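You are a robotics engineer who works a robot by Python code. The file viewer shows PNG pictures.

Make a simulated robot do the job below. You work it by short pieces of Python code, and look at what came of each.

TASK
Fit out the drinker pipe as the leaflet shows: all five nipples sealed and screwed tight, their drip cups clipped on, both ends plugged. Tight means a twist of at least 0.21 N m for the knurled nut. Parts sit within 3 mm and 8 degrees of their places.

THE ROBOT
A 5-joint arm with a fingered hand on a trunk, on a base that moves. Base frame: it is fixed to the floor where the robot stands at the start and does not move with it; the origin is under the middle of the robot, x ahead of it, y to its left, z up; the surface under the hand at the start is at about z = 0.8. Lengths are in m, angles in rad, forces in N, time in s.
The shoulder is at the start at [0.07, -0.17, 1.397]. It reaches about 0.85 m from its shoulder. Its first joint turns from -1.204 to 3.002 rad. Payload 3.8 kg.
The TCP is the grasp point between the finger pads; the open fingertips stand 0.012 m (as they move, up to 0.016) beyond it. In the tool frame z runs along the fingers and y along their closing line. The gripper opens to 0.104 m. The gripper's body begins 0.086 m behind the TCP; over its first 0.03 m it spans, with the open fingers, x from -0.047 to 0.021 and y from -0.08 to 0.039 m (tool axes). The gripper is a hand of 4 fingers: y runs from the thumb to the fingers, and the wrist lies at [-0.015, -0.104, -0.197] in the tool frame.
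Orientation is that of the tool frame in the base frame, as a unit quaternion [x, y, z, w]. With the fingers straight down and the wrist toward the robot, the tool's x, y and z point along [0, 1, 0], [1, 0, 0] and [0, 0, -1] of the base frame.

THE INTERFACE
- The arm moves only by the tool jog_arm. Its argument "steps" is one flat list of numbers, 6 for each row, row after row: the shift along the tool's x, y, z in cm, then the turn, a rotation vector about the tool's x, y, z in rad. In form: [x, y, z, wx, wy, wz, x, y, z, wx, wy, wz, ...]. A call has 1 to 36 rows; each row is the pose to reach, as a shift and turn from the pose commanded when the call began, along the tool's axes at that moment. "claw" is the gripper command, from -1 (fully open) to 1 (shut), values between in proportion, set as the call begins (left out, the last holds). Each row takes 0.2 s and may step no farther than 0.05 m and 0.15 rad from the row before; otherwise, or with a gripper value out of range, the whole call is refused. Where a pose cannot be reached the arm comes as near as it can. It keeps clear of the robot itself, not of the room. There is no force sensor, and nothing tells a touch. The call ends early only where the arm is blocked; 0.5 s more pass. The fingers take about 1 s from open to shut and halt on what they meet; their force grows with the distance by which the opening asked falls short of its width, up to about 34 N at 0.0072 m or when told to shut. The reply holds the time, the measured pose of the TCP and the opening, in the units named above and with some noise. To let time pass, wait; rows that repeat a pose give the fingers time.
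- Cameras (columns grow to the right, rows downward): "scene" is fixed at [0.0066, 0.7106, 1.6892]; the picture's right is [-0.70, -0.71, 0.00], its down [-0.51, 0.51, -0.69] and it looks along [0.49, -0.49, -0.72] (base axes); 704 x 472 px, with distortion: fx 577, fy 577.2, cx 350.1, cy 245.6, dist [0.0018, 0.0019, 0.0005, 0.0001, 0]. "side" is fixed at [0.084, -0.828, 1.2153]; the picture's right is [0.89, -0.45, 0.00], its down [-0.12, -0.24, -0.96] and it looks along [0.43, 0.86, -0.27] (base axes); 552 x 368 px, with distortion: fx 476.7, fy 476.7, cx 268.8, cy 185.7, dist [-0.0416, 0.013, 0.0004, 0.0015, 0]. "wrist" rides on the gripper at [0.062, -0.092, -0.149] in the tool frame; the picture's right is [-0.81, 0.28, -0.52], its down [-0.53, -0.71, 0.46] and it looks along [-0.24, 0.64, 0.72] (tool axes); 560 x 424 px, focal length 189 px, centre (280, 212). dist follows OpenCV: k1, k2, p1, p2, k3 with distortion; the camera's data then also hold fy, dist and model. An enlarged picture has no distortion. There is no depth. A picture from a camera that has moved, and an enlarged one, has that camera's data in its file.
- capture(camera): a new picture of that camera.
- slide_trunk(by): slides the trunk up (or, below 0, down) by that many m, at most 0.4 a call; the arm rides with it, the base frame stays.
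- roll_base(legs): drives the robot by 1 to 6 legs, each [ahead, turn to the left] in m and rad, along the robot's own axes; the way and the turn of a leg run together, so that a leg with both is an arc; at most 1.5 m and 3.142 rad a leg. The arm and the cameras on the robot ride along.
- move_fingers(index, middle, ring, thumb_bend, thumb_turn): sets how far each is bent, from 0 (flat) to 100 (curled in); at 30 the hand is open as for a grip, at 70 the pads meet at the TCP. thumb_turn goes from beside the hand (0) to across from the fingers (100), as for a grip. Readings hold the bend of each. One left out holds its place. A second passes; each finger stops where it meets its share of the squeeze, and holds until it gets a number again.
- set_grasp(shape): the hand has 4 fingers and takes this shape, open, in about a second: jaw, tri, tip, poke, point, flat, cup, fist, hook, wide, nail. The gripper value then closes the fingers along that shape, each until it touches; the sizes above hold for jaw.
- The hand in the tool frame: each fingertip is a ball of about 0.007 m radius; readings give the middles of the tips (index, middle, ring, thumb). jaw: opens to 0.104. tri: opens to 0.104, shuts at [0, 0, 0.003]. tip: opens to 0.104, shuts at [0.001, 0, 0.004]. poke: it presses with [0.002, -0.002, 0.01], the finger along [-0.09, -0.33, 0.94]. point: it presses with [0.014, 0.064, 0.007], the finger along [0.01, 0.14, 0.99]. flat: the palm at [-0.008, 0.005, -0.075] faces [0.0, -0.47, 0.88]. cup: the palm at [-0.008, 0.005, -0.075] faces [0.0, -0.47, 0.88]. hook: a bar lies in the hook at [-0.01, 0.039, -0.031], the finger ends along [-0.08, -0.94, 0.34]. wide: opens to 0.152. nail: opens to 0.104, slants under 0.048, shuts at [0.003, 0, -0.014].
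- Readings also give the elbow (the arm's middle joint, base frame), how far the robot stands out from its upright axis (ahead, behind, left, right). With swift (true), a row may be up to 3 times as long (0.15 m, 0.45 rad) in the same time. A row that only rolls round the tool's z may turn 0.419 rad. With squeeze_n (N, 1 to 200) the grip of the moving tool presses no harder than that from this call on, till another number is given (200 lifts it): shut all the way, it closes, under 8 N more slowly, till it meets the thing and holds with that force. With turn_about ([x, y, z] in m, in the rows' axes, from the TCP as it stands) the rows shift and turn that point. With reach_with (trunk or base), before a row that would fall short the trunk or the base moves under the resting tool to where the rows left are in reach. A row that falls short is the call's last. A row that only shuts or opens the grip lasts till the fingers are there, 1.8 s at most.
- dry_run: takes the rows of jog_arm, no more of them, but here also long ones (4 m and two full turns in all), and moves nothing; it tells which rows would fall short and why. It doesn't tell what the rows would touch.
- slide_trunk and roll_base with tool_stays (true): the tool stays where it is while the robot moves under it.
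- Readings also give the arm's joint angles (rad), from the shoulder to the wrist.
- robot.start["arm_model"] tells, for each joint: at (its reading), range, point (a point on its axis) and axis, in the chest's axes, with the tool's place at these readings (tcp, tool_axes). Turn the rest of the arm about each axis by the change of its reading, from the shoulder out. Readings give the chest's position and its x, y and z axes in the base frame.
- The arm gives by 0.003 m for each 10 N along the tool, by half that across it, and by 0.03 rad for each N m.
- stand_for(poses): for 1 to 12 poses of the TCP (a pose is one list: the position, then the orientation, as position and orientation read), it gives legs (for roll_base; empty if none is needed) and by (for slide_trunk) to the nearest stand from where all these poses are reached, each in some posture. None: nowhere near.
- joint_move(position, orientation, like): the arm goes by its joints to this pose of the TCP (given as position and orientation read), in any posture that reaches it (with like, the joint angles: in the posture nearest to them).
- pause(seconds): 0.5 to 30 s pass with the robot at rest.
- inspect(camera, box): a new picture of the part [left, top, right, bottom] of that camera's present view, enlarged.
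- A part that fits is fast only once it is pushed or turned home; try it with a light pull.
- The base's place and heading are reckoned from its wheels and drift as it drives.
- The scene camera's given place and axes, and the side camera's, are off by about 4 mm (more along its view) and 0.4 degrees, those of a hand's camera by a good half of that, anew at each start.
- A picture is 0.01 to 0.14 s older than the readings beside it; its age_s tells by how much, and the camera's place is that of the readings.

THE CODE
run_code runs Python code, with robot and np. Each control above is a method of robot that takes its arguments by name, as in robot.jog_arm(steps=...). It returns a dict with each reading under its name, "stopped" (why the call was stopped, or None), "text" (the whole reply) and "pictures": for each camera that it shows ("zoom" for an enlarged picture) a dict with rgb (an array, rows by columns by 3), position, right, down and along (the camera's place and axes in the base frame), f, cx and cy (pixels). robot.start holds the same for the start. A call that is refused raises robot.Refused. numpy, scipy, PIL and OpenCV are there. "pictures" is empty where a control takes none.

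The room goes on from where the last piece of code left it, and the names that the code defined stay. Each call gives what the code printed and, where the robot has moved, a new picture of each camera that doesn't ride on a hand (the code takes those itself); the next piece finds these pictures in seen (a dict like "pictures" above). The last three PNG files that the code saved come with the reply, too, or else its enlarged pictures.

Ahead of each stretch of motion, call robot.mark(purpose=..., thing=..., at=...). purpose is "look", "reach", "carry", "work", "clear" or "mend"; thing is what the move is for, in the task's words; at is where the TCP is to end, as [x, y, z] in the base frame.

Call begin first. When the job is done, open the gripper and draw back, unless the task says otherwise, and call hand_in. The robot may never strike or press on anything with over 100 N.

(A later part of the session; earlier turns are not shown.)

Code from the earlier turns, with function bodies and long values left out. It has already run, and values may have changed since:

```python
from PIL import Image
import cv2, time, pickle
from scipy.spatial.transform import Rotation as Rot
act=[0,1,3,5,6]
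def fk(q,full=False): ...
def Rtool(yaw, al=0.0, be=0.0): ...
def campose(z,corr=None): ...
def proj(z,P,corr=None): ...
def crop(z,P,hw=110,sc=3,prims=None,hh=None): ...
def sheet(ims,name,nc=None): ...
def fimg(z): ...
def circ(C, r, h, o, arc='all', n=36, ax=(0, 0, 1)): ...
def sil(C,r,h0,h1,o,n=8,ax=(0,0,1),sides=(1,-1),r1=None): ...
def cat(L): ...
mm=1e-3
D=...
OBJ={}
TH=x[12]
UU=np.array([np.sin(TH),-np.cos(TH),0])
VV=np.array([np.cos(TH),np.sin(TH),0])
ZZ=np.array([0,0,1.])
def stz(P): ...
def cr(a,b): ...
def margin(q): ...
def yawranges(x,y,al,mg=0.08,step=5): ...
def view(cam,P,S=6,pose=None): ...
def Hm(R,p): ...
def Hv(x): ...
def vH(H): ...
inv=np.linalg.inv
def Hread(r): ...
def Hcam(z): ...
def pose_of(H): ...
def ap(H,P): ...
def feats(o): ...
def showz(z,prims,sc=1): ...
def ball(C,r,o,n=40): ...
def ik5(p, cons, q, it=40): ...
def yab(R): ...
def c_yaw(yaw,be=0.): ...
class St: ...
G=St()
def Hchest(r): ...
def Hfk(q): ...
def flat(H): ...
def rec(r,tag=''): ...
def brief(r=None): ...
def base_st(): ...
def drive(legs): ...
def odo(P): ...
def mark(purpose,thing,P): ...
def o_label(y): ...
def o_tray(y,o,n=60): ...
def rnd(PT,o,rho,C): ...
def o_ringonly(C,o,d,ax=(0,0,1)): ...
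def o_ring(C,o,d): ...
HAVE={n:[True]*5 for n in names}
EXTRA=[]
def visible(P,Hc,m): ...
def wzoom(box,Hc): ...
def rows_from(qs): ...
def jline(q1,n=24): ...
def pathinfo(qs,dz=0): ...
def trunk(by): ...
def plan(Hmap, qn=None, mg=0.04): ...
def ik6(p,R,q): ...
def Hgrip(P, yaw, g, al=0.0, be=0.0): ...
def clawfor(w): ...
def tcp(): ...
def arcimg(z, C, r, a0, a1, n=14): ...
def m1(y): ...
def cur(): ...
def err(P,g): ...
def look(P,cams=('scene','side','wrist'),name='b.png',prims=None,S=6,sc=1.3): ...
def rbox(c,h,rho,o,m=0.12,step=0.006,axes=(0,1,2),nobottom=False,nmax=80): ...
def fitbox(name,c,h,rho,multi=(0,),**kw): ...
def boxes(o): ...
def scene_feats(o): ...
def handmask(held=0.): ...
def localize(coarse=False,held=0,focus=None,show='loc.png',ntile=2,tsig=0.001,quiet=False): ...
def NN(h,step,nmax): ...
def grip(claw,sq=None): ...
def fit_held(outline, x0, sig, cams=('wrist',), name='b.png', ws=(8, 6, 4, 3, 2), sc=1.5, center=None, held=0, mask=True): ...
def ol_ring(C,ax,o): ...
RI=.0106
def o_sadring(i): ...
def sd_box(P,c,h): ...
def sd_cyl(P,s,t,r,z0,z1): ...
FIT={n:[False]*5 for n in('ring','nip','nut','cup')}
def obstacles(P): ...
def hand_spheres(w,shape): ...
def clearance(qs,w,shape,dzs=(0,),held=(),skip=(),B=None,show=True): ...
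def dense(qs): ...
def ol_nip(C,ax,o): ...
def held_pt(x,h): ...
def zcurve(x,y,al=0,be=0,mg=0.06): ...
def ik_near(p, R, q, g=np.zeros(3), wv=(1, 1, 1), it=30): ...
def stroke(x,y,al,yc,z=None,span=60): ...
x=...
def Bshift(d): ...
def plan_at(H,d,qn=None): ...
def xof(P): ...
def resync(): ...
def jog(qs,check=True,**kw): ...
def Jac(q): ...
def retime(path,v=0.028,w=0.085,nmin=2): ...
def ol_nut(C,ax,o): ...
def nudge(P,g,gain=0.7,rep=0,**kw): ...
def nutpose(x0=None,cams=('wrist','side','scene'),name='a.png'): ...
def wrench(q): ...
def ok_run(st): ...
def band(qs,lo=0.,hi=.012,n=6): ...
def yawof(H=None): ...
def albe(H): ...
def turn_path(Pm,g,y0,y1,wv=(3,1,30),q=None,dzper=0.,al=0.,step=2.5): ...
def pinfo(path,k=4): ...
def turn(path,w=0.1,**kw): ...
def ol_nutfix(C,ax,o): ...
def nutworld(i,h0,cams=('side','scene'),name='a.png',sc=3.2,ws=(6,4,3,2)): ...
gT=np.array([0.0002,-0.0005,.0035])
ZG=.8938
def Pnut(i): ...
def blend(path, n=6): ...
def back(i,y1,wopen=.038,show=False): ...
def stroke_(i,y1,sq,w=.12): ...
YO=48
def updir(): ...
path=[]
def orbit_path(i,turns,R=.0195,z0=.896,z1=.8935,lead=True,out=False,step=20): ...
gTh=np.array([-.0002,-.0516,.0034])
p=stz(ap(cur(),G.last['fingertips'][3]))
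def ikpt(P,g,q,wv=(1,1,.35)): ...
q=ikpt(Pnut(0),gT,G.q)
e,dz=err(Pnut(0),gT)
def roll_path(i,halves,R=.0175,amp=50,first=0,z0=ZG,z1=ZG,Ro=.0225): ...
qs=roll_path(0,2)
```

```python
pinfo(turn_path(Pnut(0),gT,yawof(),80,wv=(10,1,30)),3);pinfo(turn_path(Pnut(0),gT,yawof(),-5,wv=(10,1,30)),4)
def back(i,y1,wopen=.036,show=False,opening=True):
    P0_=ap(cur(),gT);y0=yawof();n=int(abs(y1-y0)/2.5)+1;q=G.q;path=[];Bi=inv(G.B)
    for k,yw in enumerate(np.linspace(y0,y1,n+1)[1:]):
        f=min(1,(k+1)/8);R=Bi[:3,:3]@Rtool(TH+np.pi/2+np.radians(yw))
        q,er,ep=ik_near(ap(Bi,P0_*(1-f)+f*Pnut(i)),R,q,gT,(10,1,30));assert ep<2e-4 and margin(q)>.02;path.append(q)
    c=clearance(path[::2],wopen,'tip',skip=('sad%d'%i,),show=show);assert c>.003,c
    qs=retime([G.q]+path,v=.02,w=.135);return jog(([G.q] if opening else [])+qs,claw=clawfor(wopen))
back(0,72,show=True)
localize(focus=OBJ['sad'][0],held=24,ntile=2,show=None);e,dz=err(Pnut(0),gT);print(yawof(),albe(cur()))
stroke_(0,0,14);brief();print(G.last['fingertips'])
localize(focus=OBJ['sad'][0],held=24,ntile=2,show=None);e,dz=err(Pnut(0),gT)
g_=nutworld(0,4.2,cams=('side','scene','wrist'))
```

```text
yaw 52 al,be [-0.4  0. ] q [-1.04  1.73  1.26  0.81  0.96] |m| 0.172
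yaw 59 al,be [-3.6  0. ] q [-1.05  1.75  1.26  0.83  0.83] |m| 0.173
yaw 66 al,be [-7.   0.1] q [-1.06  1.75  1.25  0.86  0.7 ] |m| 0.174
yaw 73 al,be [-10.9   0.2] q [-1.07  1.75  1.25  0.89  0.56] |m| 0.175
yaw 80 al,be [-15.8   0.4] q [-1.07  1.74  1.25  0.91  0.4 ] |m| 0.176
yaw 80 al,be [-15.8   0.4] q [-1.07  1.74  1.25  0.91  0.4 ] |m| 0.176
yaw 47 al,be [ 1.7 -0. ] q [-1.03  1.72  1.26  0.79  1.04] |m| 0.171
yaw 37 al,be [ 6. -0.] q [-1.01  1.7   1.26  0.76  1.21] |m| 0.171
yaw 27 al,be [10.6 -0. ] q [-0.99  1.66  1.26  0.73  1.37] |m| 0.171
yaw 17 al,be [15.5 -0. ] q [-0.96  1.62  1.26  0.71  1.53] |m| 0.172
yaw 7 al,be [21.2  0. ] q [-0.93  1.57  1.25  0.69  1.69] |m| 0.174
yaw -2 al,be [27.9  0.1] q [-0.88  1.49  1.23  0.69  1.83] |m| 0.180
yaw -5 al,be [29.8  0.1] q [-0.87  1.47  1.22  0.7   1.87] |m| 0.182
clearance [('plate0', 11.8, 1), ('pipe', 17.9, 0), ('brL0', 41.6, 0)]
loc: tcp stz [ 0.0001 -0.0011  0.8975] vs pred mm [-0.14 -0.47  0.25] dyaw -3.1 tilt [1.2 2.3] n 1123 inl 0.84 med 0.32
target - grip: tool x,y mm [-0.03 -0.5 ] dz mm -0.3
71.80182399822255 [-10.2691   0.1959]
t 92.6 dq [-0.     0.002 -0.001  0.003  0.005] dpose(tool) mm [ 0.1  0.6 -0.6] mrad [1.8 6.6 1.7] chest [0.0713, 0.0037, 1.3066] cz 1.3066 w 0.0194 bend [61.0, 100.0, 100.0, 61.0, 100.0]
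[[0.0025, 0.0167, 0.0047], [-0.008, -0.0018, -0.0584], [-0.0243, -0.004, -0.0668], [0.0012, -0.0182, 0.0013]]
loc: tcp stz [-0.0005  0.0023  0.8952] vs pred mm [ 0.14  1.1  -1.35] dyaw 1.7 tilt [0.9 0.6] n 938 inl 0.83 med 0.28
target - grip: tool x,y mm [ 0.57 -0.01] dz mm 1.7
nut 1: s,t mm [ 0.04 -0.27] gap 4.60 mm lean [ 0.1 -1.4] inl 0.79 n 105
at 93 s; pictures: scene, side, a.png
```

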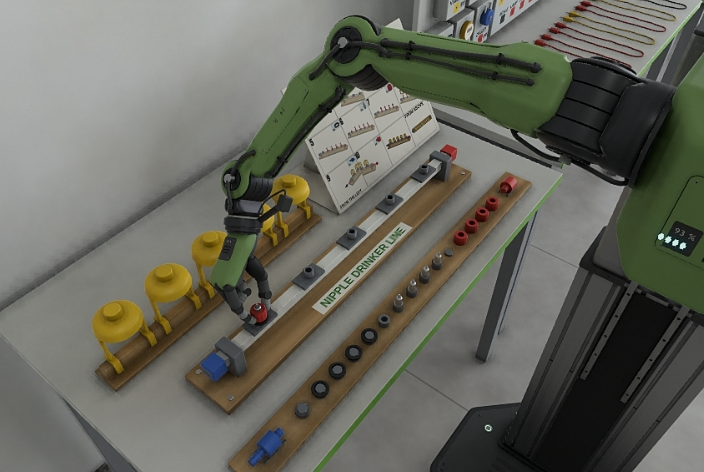

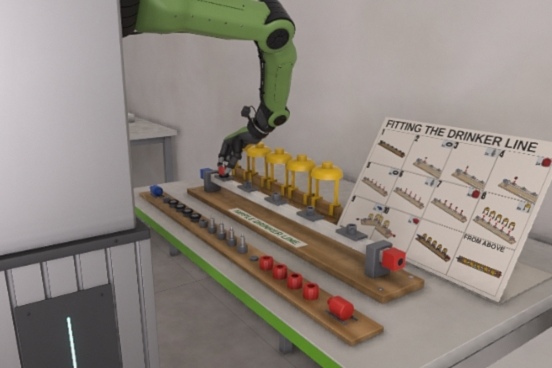

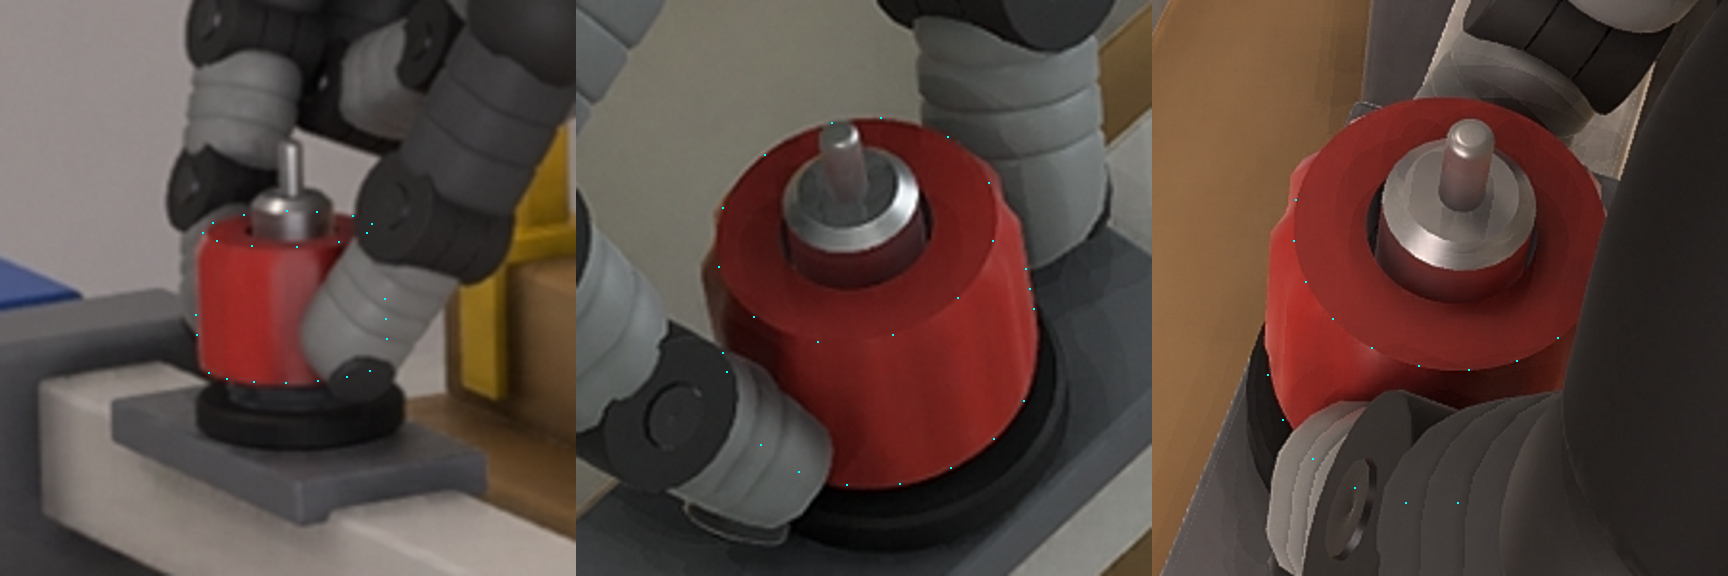

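```python
def gap(i,h0,cams=('side','scene'),name=None):
    base=OBJ['sad'][i]*[1,1,0]+[0,0,.8806+.0115];Zs=[view(c,base+[0,0,.004],6,pose_of(cur()@G.X)) for c in cams];out=[]
    def ol(C,o):
        T=C+.0085*ZZ
        if np.linalg.norm(o-C)<0.4: return cat([circ(T,.01244,0,o,(-90,60),22),circ(T,.01366,-.02,o,(-70,30),14)])
        return cat([circ(T,.01366,-.02,o,(-55,55),20),circ(T,.01244,0,o,(125,235),14),circ(T,.01244,0,o,(-55,55),12)])
    for z in Zs:
        o=campose(z)[1];best=(-1,)
        for h in np.arange(h0-1.6,h0+1.2,.05):
            P,T=ol(base+h*mm*ZZ,o);uv=proj(z,P);t=proj(z,P+1e-4*T)-uv;t/=np.linalg.norm(t,axis=1)[:,None];n=np.c_[-t[:,1],t[:,0]]
            I=fimg(z);sm=lambda X:cv2.remap(I,X[None,:,0].astype(np.float32),X[None,:,1].astype(np.float32),cv2.INTER_LINEAR)[0]
            s=np.sqrt(np.linalg.norm(sm(uv+.5*n)-sm(uv-.5*n),axis=1)).mean()
            if s>best[0]: best=(s,h)
        out.append(best)
    G.V=Zs;print('gap',i+1,[(z['cam'],round(float(h),2),round(float(s),1)) for z,(s,h) in zip(Zs,out)])
    if name: sheet([crop(z,base+[0,0,.004],90 if z['cam']!='wrist' else 150,3.2 if z['cam']!='wrist' else 1.9,[ol(base+h*mm*ZZ,campose(z)[1])[0][::2]]) for z,(s,h) in zip(Zs,out)],name)
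    return max(out)[1]
gap(0,4.4,('side','scene','wrist'))
def rebound(i,w=.036):
    localize(focus=OBJ['sad'][i],held=24,ntile=3,show=None,tsig=.01,quiet=True);Ha=cur();ra=G.last
    grip(clawfor(w));localize(focus=OBJ['sad'][i],held=24,ntile=3,show=None,tsig=.01,quiet=True);Hb=cur()
    rv=Rot.from_matrix(Hb[:3,:3]@Ha[:3,:3].T).as_rotvec();d=Hb[:3,3]-Ha[:3,3]
    print('rebound mrad about s,t,z',np.round([rv@UU*1e3,rv@VV*1e3,rv[2]*1e3],1),'shift mm',np.round([d@UU/mm,d@VV/mm,d[2]/mm],2),'dq',np.round((np.array(G.last['joint angles'])-ra['joint angles'])[act],3))
    return rv
rebound(0);gap(0,4.4,('side','scene','wrist'))
back(0,88,show=True,opening=False)
localize(focus=OBJ['sad'][0],held=24,ntile=2,show=None);e,dz=err(Pnut(0),gT);print(yawof(),albe(cur()))
stroke_(0,-2,12);brief();print(G.last['fingertips'])
localize(focus=OBJ['sad'][0],held=24,ntile=2,show=None);e,dz=err(Pnut(0),gT)
gap(0,3.6,('side','scene','wrist'),'a.png')
```

```text
gap 1 [('side', 4.45, 3.9), ('scene', 4.25, 5.1), ('wrist', 5.35, 2.5)]
grip t 94.1 w 0.0379 bend [55.0, 94.0, 95.0, 55.0, 100.0] tips [[0.0003, 0.0253, 0.0044], [-0.0095, -0.0036, -0.0495], [-0.025, -0.0061, -0.0553], [-0.0001, -0.0257, 0.0024]]
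rebound mrad about s,t,z [-2.  -0.9  0.3] shift mm [ 0.62 -0.51 -0.4 ] dq [ 0.    -0.002  0.     0.002  0.   ]
gap 1 [('side', 4.45, 4.1), ('scene', 4.25, 5.6), ('wrist', 4.0, 4.4)]
clearance [('plate0', 7.8, 0), ('pipe', 12.7, 0), ('brL0', 27.7, 0)]
loc: tcp stz [ 0.0003 -0.0014  0.8986] vs pred mm [-0.8  -0.76  1.33] dyaw 4.4 tilt [-0.7  2.8] n 1048 inl 0.84 med 0.34
target - grip: tool x,y mm [ 0.66 -0.81] dz mm -1.4
88.02434681381565 [-20.4898   1.4888]
t 102.6 dq [-0.001  0.002 -0.001  0.007  0.007] dpose(tool) mm [ 2.3 -1.2  1.1] mrad [2.6 6.1 2.3] chest [0.0709, 0.0059, 1.3066] cz 1.3066 w 0.0215 bend [62.0, 100.0, 100.0, 62.0, 100.0]
[[-0.0008, 0.0169, 0.004], [-0.0086, -0.0026, -0.0583], [-0.0251, -0.0042, -0.065], [0.0003, -0.019, 0.003]]
loc: tcp stz [-0.0006  0.0013  0.8975] vs pred mm [0.58 0.29 0.04] dyaw -1.0 tilt [0.8 1.5] n 923 inl 0.80 med 0.32
target - grip: tool x,y mm [-0.44 -0.16] dz mm -0.7
gap 1 [('side', 4.0, 3.6), ('scene', 3.7, 5.3), ('wrist', 4.25, 2.0)]
at 103 s; pictures: scene, side, a.png
```

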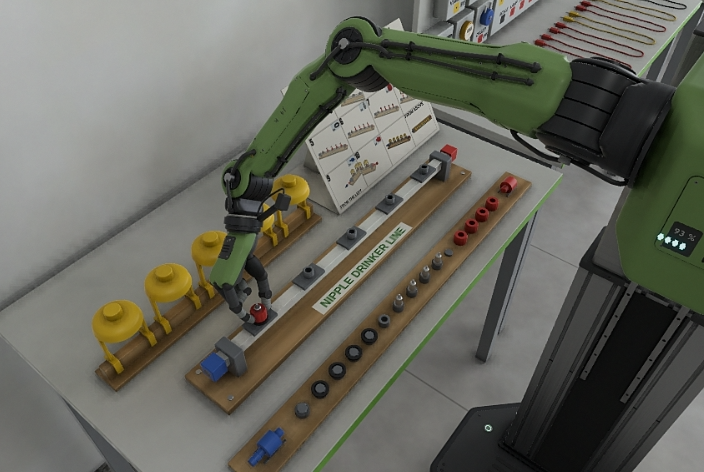

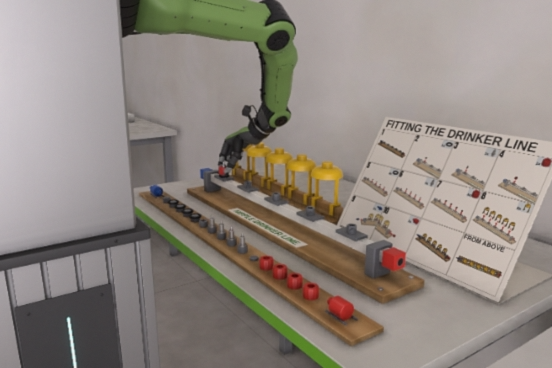

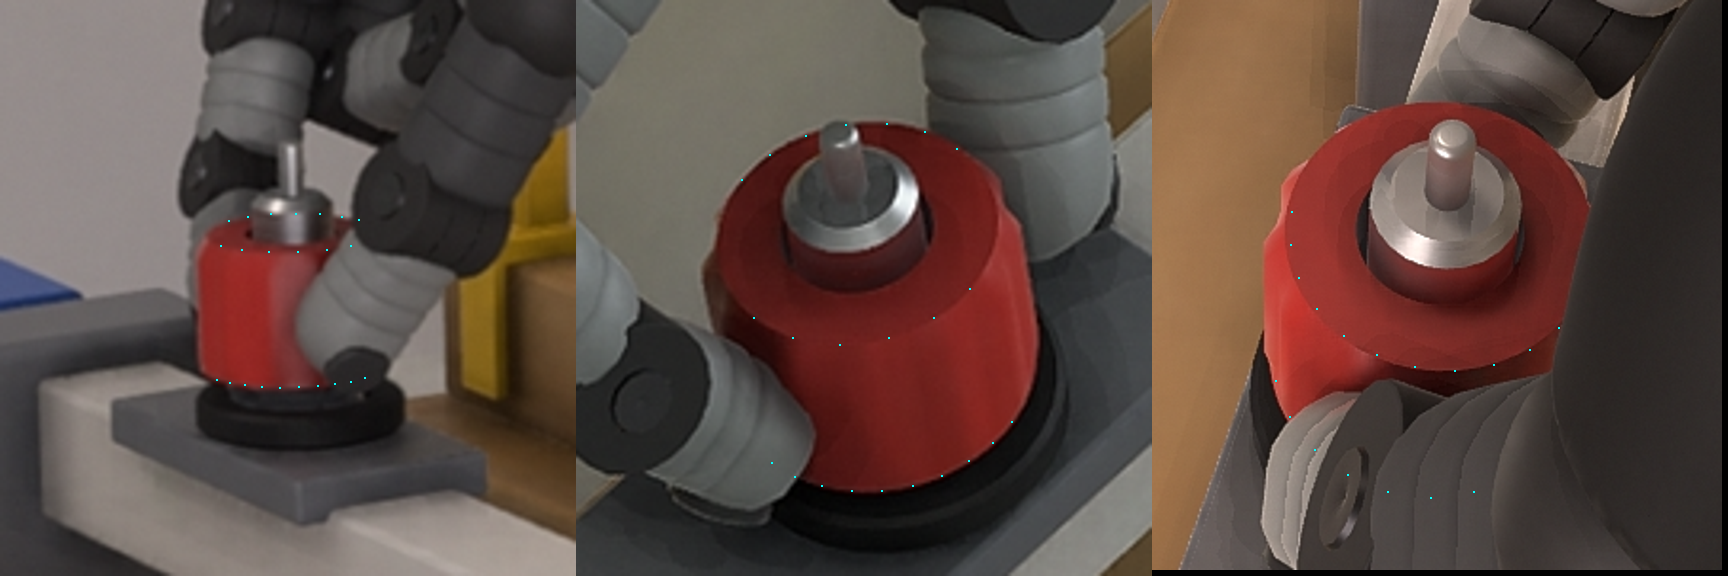

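```python
def cycle(i,h,sq=12,y0=90,y1=-3,cams=('side','scene'),name=None,opening=True):
    back(i,y0,opening=opening)
    localize(focus=OBJ['sad'][i],held=24,ntile=1,show=None,quiet=True);H=cur();d=Pnut(i)-ap(H,gT);e=H[:3,:3].T@d
    assert np.linalg.norm(e)<.003,e
    stroke_(i,y1,sq);ft=np.array(G.last['fingertips'])
    print('t',G.last['time'],'err',np.round(e/mm,1),'w',G.last['grip_width'],'tips',np.round(ft[0]/mm,1),np.round(ft[3]/mm,1),end=' ')
    return gap(i,h-.4,cams,name)
h=3.7
for k in range(6):
    h2=cycle(0,h,name='a.png')
    if h-h2<.25: h=h2;break
    h=h2
```

```text
Traceback (most recent call last):
  File "code61", line 10, in <module>
    h2=cycle(0,h,name='a.png')
  File "code61", line 2, in cycle
    back(i,y0,opening=opening)
    ~~~~^^^^^^^^^^^^^^^^^^^^^^
  File "code59", line 6, in back
    q,er,ep=ik_near(ap(Bi,P0_*(1-f)+f*Pnut(i)),R,q,gT,(10,1,30));assert ep<2e-4 and margin(q)>.02;path.append(q)
                                                                        ^^^^^^^^^^^^^^^^^^^^^^^^^
AssertionError
at 103 s; pictures: none, as the robot has not moved
```

```python
def ik_near(p,R,q,g=np.zeros(3),wv=(1,1,1),it=40):
    q=np.array(q[:5],float);Wm=np.diag(wv)@R.T
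    for _ in range(it):
        pp,RR,pts,axs=fk(q,True);pg=pp+RR@g;er=Rot.from_matrix(R@RR.T).as_rotvec()
        J=np.zeros((6,5))
        for i in range(5): J[:3,i]=1000*cr(axs[i],pg-pts[i]);J[3:,i]=Wm@axs[i]
        e=np.r_[1000*(p-pg),Wm@er];dq=np.linalg.solve(J.T@J+1e-8*np.eye(5),J.T@e);q+=dq*min(1,0.2/np.abs(dq).max())
        if np.abs(dq).max()<1e-6: break
    return q,R.T@er,np.linalg.norm(p-pg)
pinfo(turn_path(Pnut(0),gT,yawof(),88,wv=(10,1,30))[-6:],1)
for k in range(6):
    h2=cycle(0,h,y0=88,name='a.png')
    if h-h2<.25: h=h2;break
    h=h2
```

```text
yaw 76 al,be [-12.5   0.3] q [-1.07  1.75  1.24  0.9   0.5 ] |m| 0.176
yaw 78 al,be [-14.3   0.3] q [-1.07  1.75  1.24  0.91  0.45] |m| 0.176
yaw 81 al,be [-16.2   0.4] q [-1.07  1.74  1.24  0.92  0.39] |m| 0.176
yaw 83 al,be [-18.4   0.6] q [-1.06  1.73  1.24  0.93  0.33] |m| 0.177
yaw 85 al,be [-20.8   0.8] q [-1.06  1.71  1.24  0.94  0.26] |m| 0.176
yaw 88 al,be [-23.3   1.2] q [-1.05  1.7   1.24  0.94  0.19] |m| 0.176
yaw 88 al,be [-23.3   1.2] q [-1.05  1.7   1.24  0.94  0.19] |m| 0.176
t 111.6 err [ 1.1 -1.2  1.1] w 0.0206 tips [ 0.7 17.3  4.3] [  0.1 -19.3   3. ] gap 1 [('side', 3.4, 3.6), ('scene', 3.15, 5.3)]
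t 120.9 err [-1.   0.3 -0.8] w 0.022 tips [ 0.  17.2  3.7] [  0.6 -19.3   3.6] gap 1 [('side', 2.95, 3.4), ('scene', 2.7, 5.3)]
t 130.5 err [ 0.6  0.1 -0.1] w 0.0216 tips [-0.4 17.9  3.9] [  0.1 -17.5   3.2] gap 1 [('side', 2.35, 3.6), ('scene', 2.2, 5.4)]
t 139.7 err [-0.6  1.  -0.1] w 0.0171 tips [ 0.4 16.9  5. ] [  0.  -18.8   3.1] gap 1 [('side', 1.8, 3.4), ('scene', 1.7, 5.4)]
t 149.2 err [-0.1 -1.  -0. ] w 0.02 tips [ 0.3 16.5  3.7] [  0.2 -18.8   2.4] gap 1 [('side', 1.25, 3.6), ('scene', 1.25, 5.3)]
t 157.9 err [-1.  -0.5  0.1] w 0.0203 tips [-0.1 17.4  4. ] [  1.4 -19.1   2.6] gap 1 [('side', 0.8, 3.8), ('scene', 0.75, 5.3)]
at 158 s; pictures: scene, side, a.png
```

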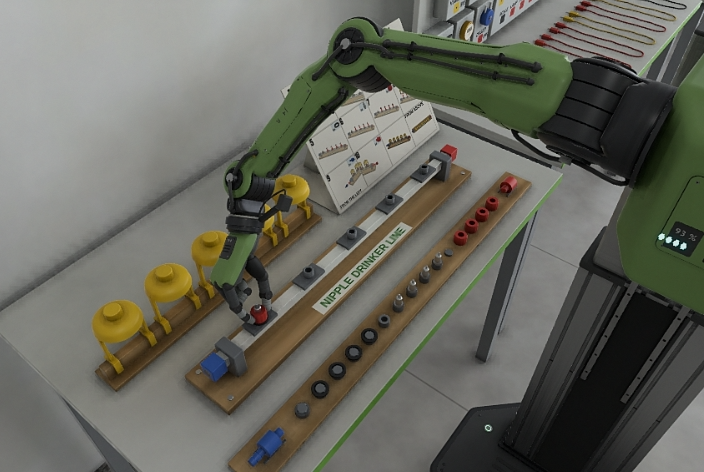

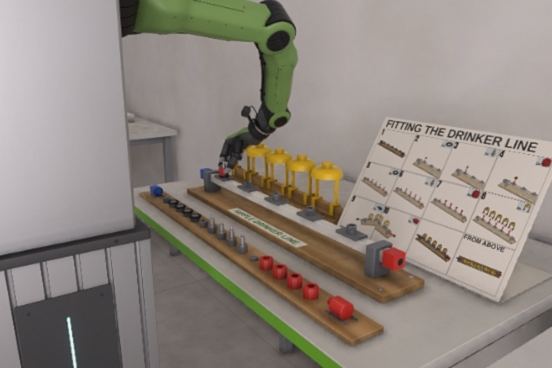

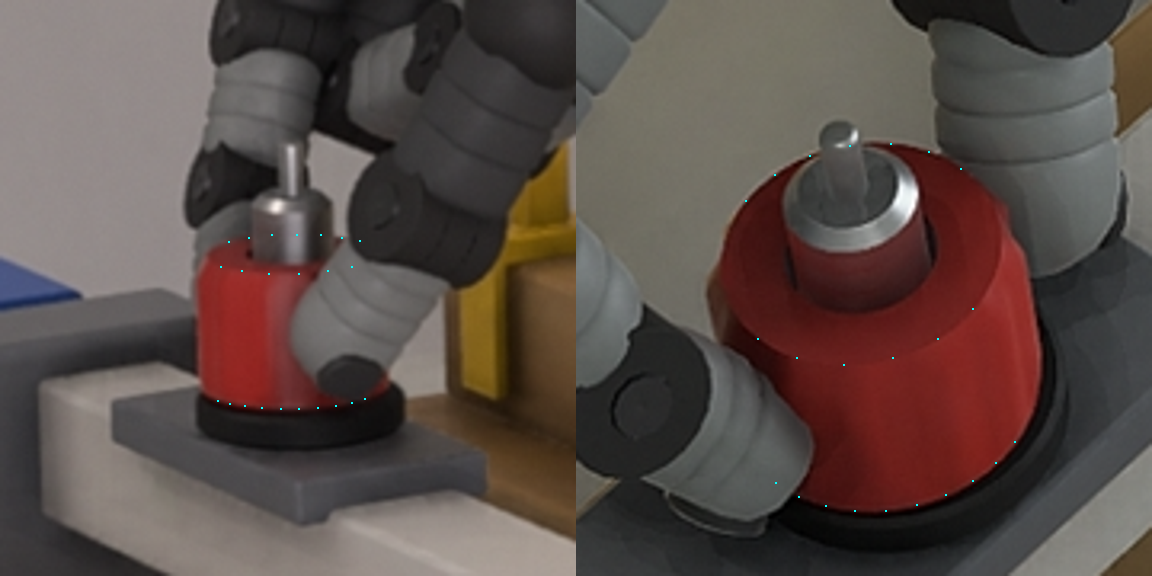

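```python
ZG=.893
h=cycle(0,h,y0=88)
h=cycle(0,h,sq=20,y0=88,name='a.png');brief()
localize(focus=OBJ['sad'][0],held=24,ntile=3,show=None,tsig=.01);print(yawof())
look(Pnut(0),('scene','wrist'),name='b.png')
```

```text
t 167.1 err [0.5 1.1 0. ] w 0.0175 tips [ 1.2 16.2  5.3] [  1.  -18.9   3.4] gap 1 [('side', 0.3, 3.9), ('scene', 0.3, 5.0)]
t 176.2 err [-0.5 -0.2 -0. ] w 0.0177 tips [ 2.8 17.4  5.8] [  0.9 -18.    2.8] gap 1 [('side', -0.05, 3.6), ('scene', -0.2, 4.6)]
t 176.2 dq [ 0.001 -0.003 -0.     0.001  0.002] dpose(tool) mm [-0.9  0.5  1.4] mrad [-1.5  3.3  3. ] chest [0.0702, 0.0034, 1.3079] cz 1.3066 w 0.0177 bend [62.0, 100.0, 100.0, 62.0, 100.0]
loc: tcp stz [-0.0002  0.0035  0.8938] vs pred mm [-0.15  1.95 -1.28] dyaw 1.2 tilt [ 5.5 -2.4] n 955 inl 0.86 med 0.28
-2.891285964840082
at 176 s; pictures: scene, side, a.png, b.png
```

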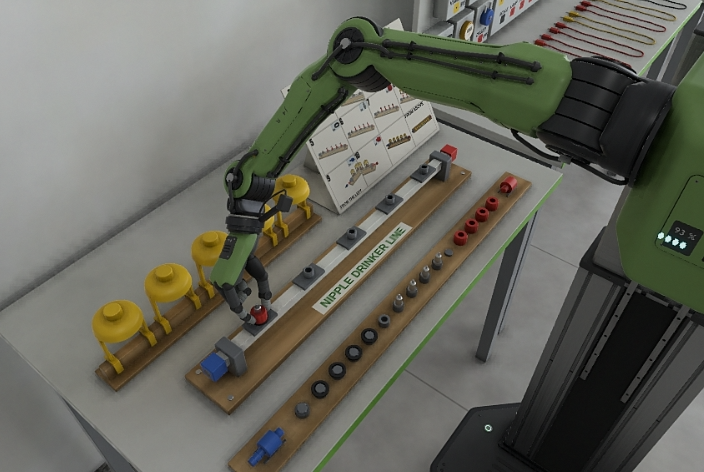

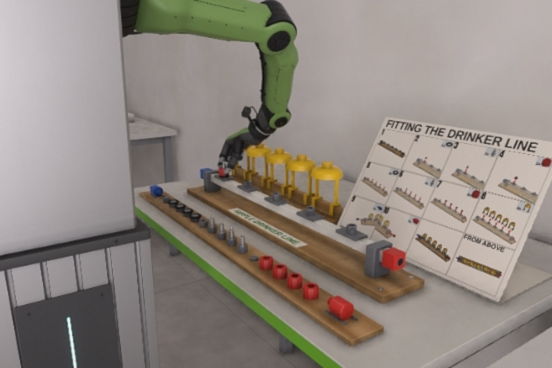

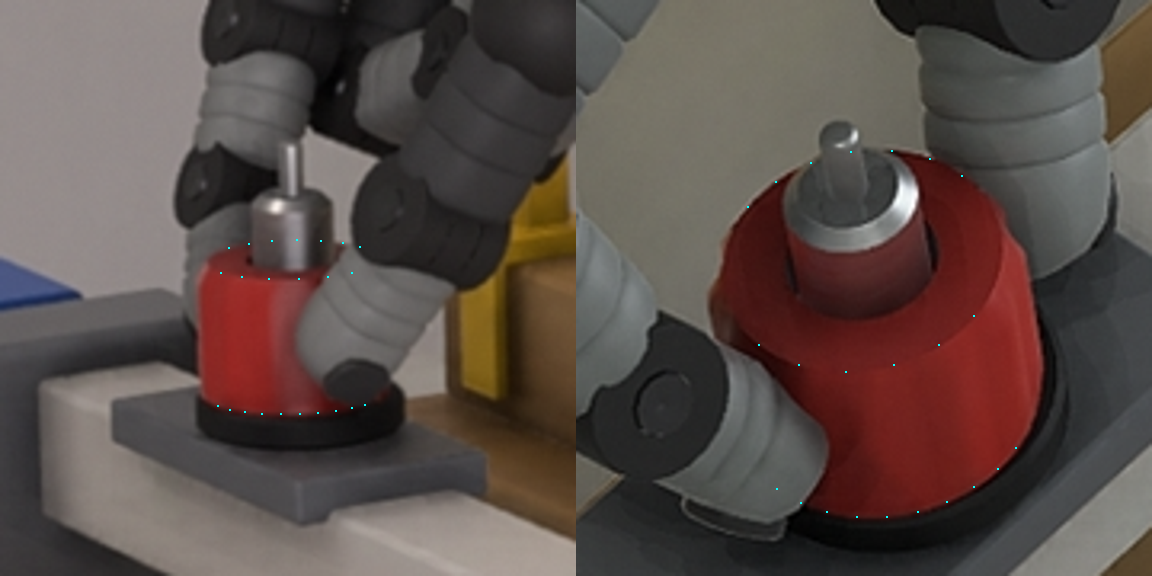

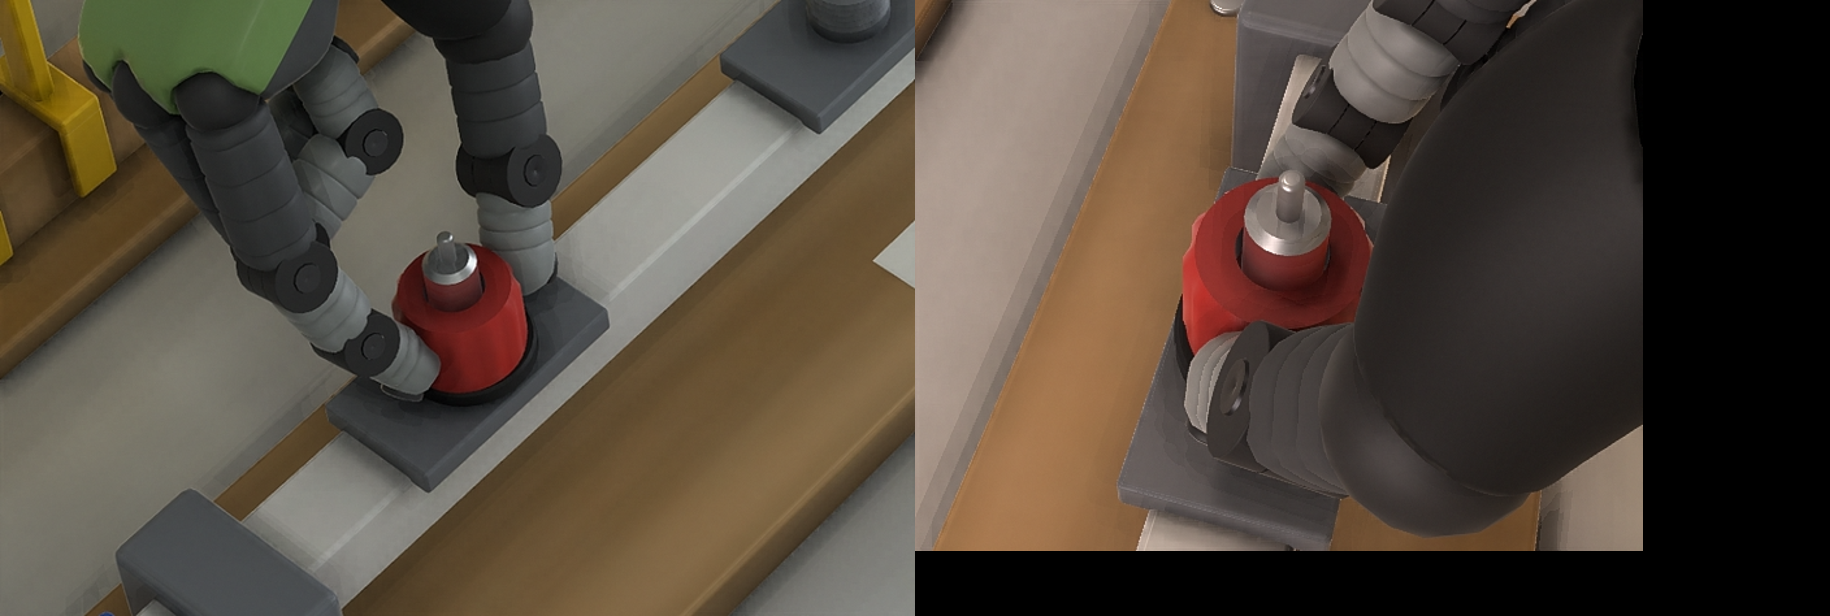

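```python
def unwrap_nut(z,i,h=0.):
    C=OBJ['sad'][i]*[1,1,0]+[0,0,.8806+h*mm];o=campose(z)[1];a0=np.arctan2(*(o-C)[1::-1]);A=a0+np.radians(np.arange(-80,80.1,.5));Hh=np.arange(.019,.0009,-.00015)
    P=np.stack([C[0]+.0137*np.cos(A)[None]+0*Hh[:,None],C[1]+.0137*np.sin(A)[None]+0*Hh[:,None],C[2]+Hh[:,None]+0*A[None]],-1)
    uv=proj(z,P.reshape(-1,3)).reshape(len(Hh),len(A),2).astype(np.float32);return cv2.remap(z['rgb'],uv[...,0],uv[...,1],cv2.INTER_CUBIC)
def knurl(i,cams=('scene','side')):
    return [unwrap_nut(view(c,Pnut(i),6),i) for c in cams]
def showk(Ks,name='k.png'):
    rows=[]
    for K in Ks:
        r=[]
        for k in K:
            g=k[...,0].astype(np.float32);g=cv2.GaussianBlur(g,(0,0),sigmaX=1.5,sigmaY=6);hp=(g-cv2.GaussianBlur(g,(0,0),sigmaX=16,sigmaY=1))/(g+10)
            r+=[k,np.repeat(np.clip(128+hp*1800,0,255)[...,None],3,2).astype(np.uint8)]
        rows.append(np.hstack(r))
    Image.fromarray(np.vstack(rows)).save(name)
rebound(0);print(G.last['fingertips']);gap(0,0);K0=knurl(0)
back(0,70,opening=False)
localize(focus=OBJ['sad'][0],held=24,ntile=1,show=None);e,dz=err(Pnut(0),gT)
stroke_(0,25,20);brief();print(G.last['fingertips'])
look(Pnut(0),('side','wrist'),name='b.png')
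rebound(0);gap(0,0);K1=knurl(0);showk([K0,K1])
```

```text
grip t 177.5 w 0.0374 bend [55.0, 94.0, 96.0, 55.0, 100.0] tips [[0.0013, 0.0249, 0.0034], [-0.0089, -0.0033, -0.0486], [-0.0252, -0.0059, -0.0571], [-0.001, -0.0267, 0.0032]]
rebound mrad about s,t,z [-0.7  0.3  1. ] shift mm [-0.57 -0.46  0.27] dq [0.    0.    0.    0.002 0.   ]
[[0.0013, 0.0249, 0.0034], [-0.0089, -0.0033, -0.0486], [-0.0252, -0.0059, -0.0571], [-0.001, -0.0267, 0.0032]]
gap 1 [('side', -0.2, 3.8), ('scene', -0.2, 4.7)]
loc: tcp stz [-0.0004 -0.002   0.8985] vs pred mm [-0.51 -1.44  1.96] dyaw 4.3 tilt [1.1 0.8] n 890 inl 0.82 med 0.31
target - grip: tool x,y mm [-0.01 -1.51] dz mm -2.0
t 183.2 dq [-0.006  0.002  0.003  0.011 -0.004] dpose(tool) mm [4.  0.2 2.1] mrad [  3.   10.8 -13.8] chest [0.0692, 0.0035, 1.3076] cz 1.3066 w 0.0174 bend [63.0, 100.0, 100.0, 62.0, 100.0]
[[0.0015, 0.0147, 0.0041], [-0.0088, -0.0022, -0.0586], [-0.0248, -0.0034, -0.0664], [-0.0026, -0.0172, 0.0023]]
grip t 184.5 w 0.0387 bend [56.0, 94.0, 96.0, 55.0, 100.0] tips [[-0.0002, 0.0244, 0.0028], [-0.0081, -0.0044, -0.0479], [-0.0247, -0.0075, -0.0556], [0.0007, -0.0256, 0.0038]]
rebound mrad about s,t,z [ 12.3  -8.  -13.1] shift mm [0.55 2.41 1.12] dq [ 0.006 -0.002 -0.003 -0.007  0.009]
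gap 1 [('side', -0.2, 4.3), ('scene', -0.25, 4.0)]
at 185 s; pictures: scene, side, b.png, k.png
```

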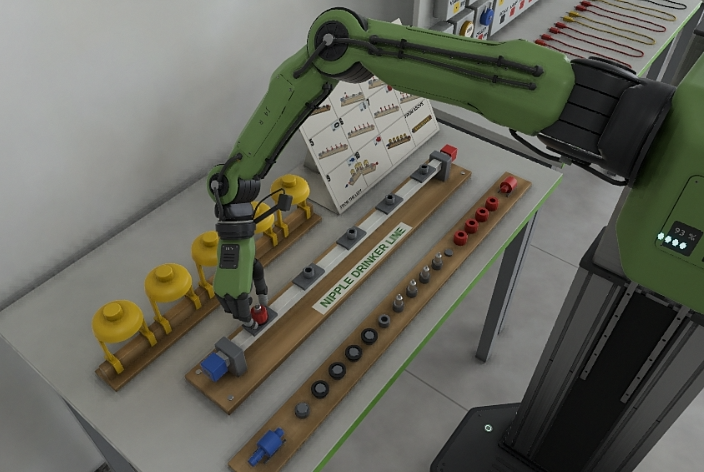

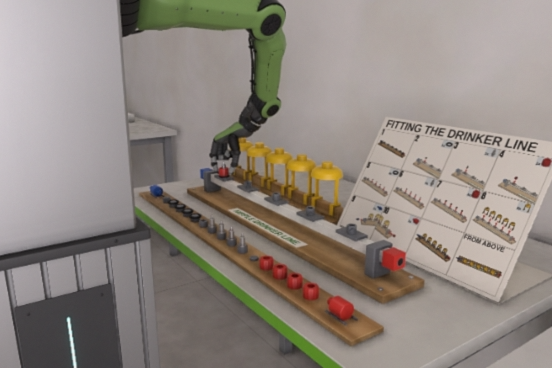

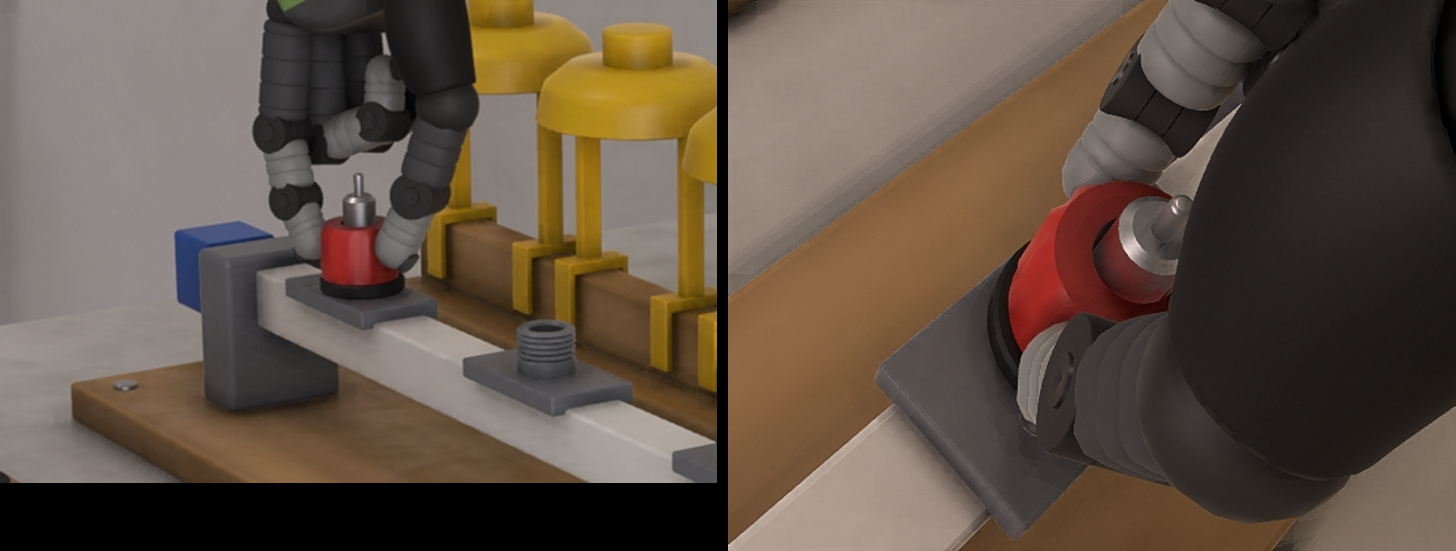

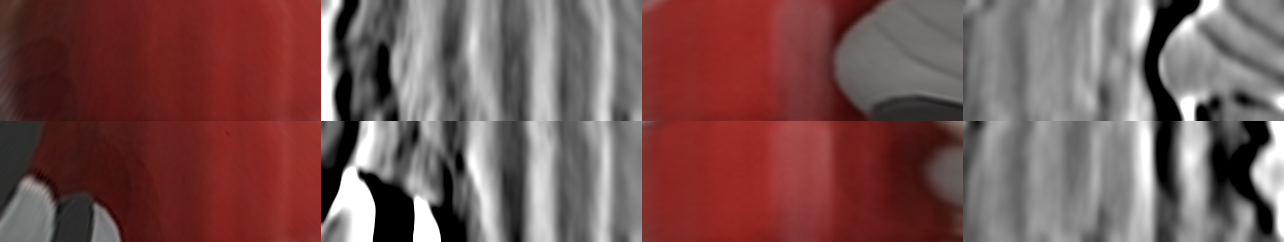

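```python
FIT['nut'][0]=True
def o_fitted(i):
    def f(o):
        C=OBJ['sad'][i]*[1,1,0];Q=[]
        if np.hypot(*(C-o)[:2])<.035: return np.zeros((0,3)),np.zeros((0,3))
        if FIT['ring'][i]: Q.append(rnd(circ(C+[0,0,.8806],.0144,-.0039,o,(-60,60),8),o,.001,C+[0,0,.878]))
        if FIT['nut'][i]: Q+=[circ(C+[0,0,.9004],.01244,0,o,(-100,100),14),sil(C+[0,0,.9],.006,.002,.008,o,3)]
        elif FIT['nip'][i]: Q.append(sil(C+[0,0,.894],.006,.002,.013,o,5))
        elif FIT['ring'][i]: Q+=[circ(OBJ['sad'][i],D['sad'][0]*mm,D['sad'][1]*mm,o,'all',24),circ(OBJ['sad'][i],D['sad'][2]*mm,0,o,(125,235),10)]
        return cat(Q) if Q else (np.zeros((0,3)),np.zeros((0,3)))
    return f
EXTRA[:]=[o_fitted(i) for i in range(5)]+[(lambda o,i=i:(np.zeros((0,3)),np.zeros((0,3))) if HAVE['ring'][i] or np.hypot(*(OBJ['ring'][i]-o)[:2])<.03 else circ(OBJ['ring'][i]*[1,1,0]+[0,0,.809],.012,0,o,(-65,65),12)) for i in range(5)]
def sweep(qs,w,shape,held=(),need=.005,skip=()):
    c=clearance(dense(qs),w,shape,held=held,skip=skip);assert c>need,c
def roll(d,w,shape,held=(),need=.012):
    if abs(d)<.004: return
    c=min(clearance([G.q],w,shape,held=held,B=Bshift(d*k),show=False) for k in np.linspace(0,1,int(abs(d)/.008)+2));assert c>need,('drive clearance',c)
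    drive([[float(d),0]])
def armto(H,w,shape,held=(),need=.005,**kw):
    q,dz=plan(H);qs=retime(jline(q));sweep(qs,w,shape,held,need);jog(qs,**kw);return dz
def descend(P,g,w,shape,tol=(.0012,.0015),extra=-.0007,need=.001,held=(),skip=(),focus=None,hr=0):
    localize(focus=P if focus is None else focus,ntile=2,show=None,held=hr);e,dz=err(P,g)
    if abs(e[0])>tol[0] or abs(e[1])>tol[1]: dz=nudge(P,g,gain=.8)
    c=clearance([G.q],w,shape,dzs=np.linspace(0,dz+extra,12),held=held,skip=skip);assert c>need,c
    trunk(dz+extra);localize(focus=P if focus is None else focus,ntile=2,show=None,held=hr);return err(P,g)
gR=np.array([.0002,.0003,.0038])
def ringP(i): return OBJ['ring'][i]-[0,0,.0025]
mark('clear','knurled nut 1',ap(cur(),[0,0,0])+[0,0,.06])
trunk(.06)
mark('reach','sealing ring 2',ringP(1))
rec(robot.set_grasp(shape='tri'))
localize(ntile=2,show=None)
armto(Hgrip(ringP(1),50,gR),.06,'tri',claw=clawfor(.042));brief()
e,dz=descend(ringP(1),gR,.042,'tri')
look(ringP(1),('side','wrist'))
```

```text
loc: tcp stz [-0.0006 -0.0008  0.9572] vs pred mm [-1.92  0.69 -0.66] dyaw -6.0 tilt [1.1 1.2] n 1167 inl 0.85 med 0.29
clearance [('sad0', 27.5, 4), ('plate0', 61.8, 6), ('brL0', 65.6, 4)]
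t 189.8 dq [0.003 0.002 0.    0.006 0.007] dpose(tool) mm [ 1.6  0.8 -1.5] mrad [-3.   6.5  3.1] chest [0.0704, 0.0054, 1.3668] cz 1.3666 w 0.0411 bend [54.0, 54.0, 95.0, 55.0, 100.0]
loc: tcp stz [-0.0176 -0.1503  0.9419] vs pred mm [-1.51 -0.99 -0.61] dyaw 2.6 tilt [1.  0.5] n 907 inl 0.75 med 0.41
target - grip: tool x,y mm [ 0.52 -1.73] dz mm -116.5
nudge dq [-0.002  -0.0036 -0.002   0.0016 -0.004 ] z moves mm -1.0
clearance [('tray0', 4.1, 0), ('ringT1', 5.2, 0), ('ringT0', 5.9, 0)]
loc: tcp stz [-0.0166 -0.1487  0.8252] vs pred mm [-0.14  0.85  0.56] dyaw -0.8 tilt [0.1 0.7] n 625 inl 0.74 med 0.39
target - grip: tool x,y mm [0.76 0.22] dz mm 0.1
at 193 s; pictures: scene, side, b.png
```

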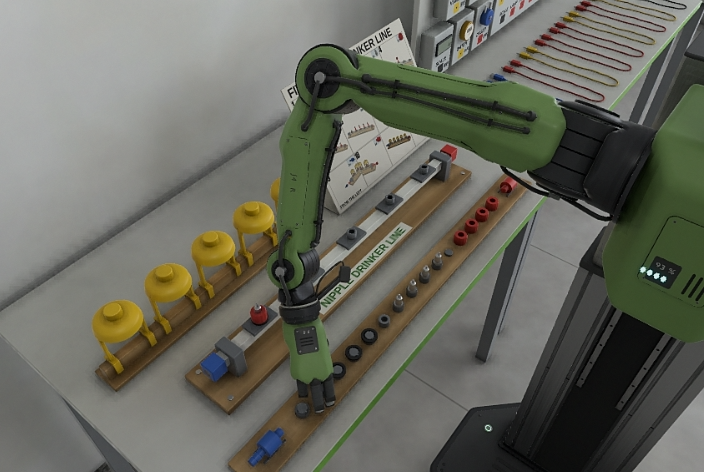

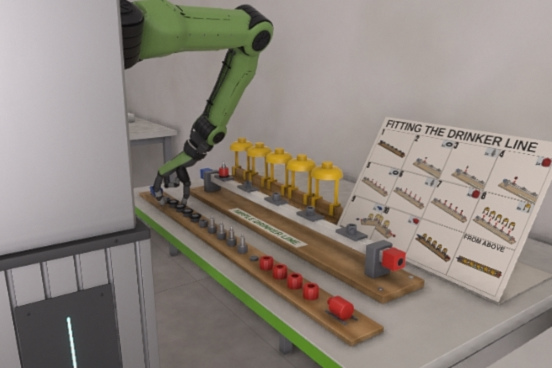

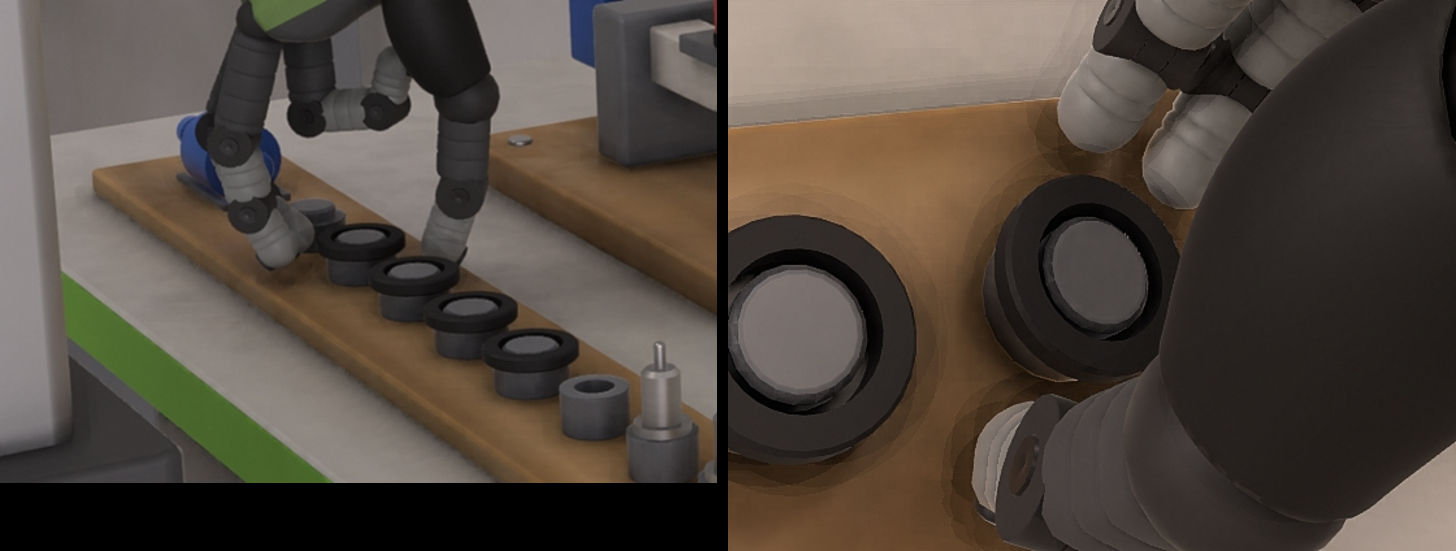

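```python
localize.__defaults__=(False,0,None,'loc.png',2,0.005,False)
def ol_ring(C,ax,o):
    if np.linalg.norm(o-C)<.4: return cat([circ(C,RI,.0022,o,(-75,75),18,ax),circ(C,RI,-.0022,o,(105,255),18,ax),rnd(circ(C,.0144,-.0015,o,(-50,15),12,ax),o,.001,C)])
    return cat([rnd(circ(C,.0144,.0015,o,(135,225),10,ax),o,.001,C),rnd(circ(C,.0144,-.0015,o,(-45,45),10,ax),o,.001,C)])
heldR=np.array([[.01*np.cos(a),.01*np.sin(a),.002,.0055] for a in np.arange(6)*np.pi/3])
def ring_carry(i,xr=.35,yaw=48):
    grip(1,8);HAVE['ring'][i]=False;g=ap(inv(cur()),ringP(i))
    Ps=OBJ['sad'][i]+[0,0,.0025];mark('carry','sealing ring %d'%(i+1),Ps-[0,0,.005])
    d=xof(Ps)-xr;q,dz=plan_at(Hgrip(Ps,yaw,g),d);print('drive',d,'dz',dz)
    trunk(dz+.016)
    roll(d,.026,'tri',heldR)
    localize(coarse=abs(d)>.004,held=24,ntile=2,show=None)
    x=fit_held(ol_ring,np.r_[g,0,0],[.002,.002,.0007,.06,.06],('wrist',),mask=False,name='a.png')
    assert np.abs(x[3:]).max()<.12
    armto(Hgrip(Ps,yaw,x[:3]),.026,'tri',heldR,need=.004);brief()
    localize(focus=OBJ['sad'][i],held=24,ntile=2,show=None)
    x=fit_held(ol_ring,x,[.001,.001,.0005,.03,.03],('wrist',),mask=False,name='a.png',ws=(5,4,3,2));e,dz=err(Ps,x[:3])
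    return x,e,dz
def ring_set(i,x,e,dz):
    Ps=OBJ['sad'][i]+[0,0,.0025]
    if np.hypot(*e)>.0007:
        nudge(Ps,x[:3],gain=.9);localize(focus=OBJ['sad'][i],held=24,ntile=2,show=None);e,dz=err(Ps,x[:3])
    assert np.hypot(*e)<.0012
    trunk(dz-.0100);localize(focus=OBJ['sad'][i],held=24,ntile=2,show=None);e,dz=err(Ps,x[:3])
    look(OBJ['sad'][i],('side','wrist'),name='b.png')
    assert dz>.007
x,e,dz=ring_carry(1)
ring_set(1,x,e,dz)
```

```text
grip t 194.0 w 0.0219 bend [60.0, 62.0, 98.0, 61.0, 100.0] tips [[0.0092, 0.0206, 0.0041], [-0.0085, 0.0171, 0.0036], [-0.0248, -0.0071, -0.0596], [0.0006, -0.0193, 0.0024]]
drive -0.14717380416547618 dz 0.04668967698005119
base s,t,h [ 0.4773 -0.5304 90.1018] [0.0924, -0.1395, 1.706]
coarse [10.3806  0.0016 -0.0032]
loc: tcp stz [ 0.1309 -0.1506  0.8869] vs pred mm [ 3.23  0.9  -1.05] dyaw 7.4 tilt [ 1.3 -0.4] n 490 inl 0.56 med 0.64
held: mm [2.98 0.67 2.62] lean deg [ 1.9 -1.5] n 48/48 inl 0.81 sd [0.14 0.23 0.38 3.97 3.94]
clearance [('sad1', 1.9, 14), ('plate1', 14.0, 13), ('pipe', 19.8, 13)]
Traceback (most recent call last):
  File "code66", line 27, in <module>
    x,e,dz=ring_carry(1)
           ~~~~~~~~~~^^^
  File "code66", line 15, in ring_carry
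    armto(Hgrip(Ps,yaw,x[:3]),.026,'tri',heldR,need=.004);brief()
    ~~~~~^^^^^^^^^^^^^^^^^^^^^^^^^^^^^^^^^^^^^^^^^^^^^^^^
  File "code65", line 20, in armto
    q,dz=plan(H);qs=retime(jline(q));sweep(qs,w,shape,held,need);jog(qs,**kw);return dz
                                     ~~~~~^^^^^^^^^^^^^^^^^^^^^^
  File "code65", line 14, in sweep
    c=clearance(dense(qs),w,shape,held=held,skip=skip);assert c>need,c
                                                              ^^^^^^
AssertionError: 0.0018752777615574593
at 197 s; pictures: scene, side, a.png
```

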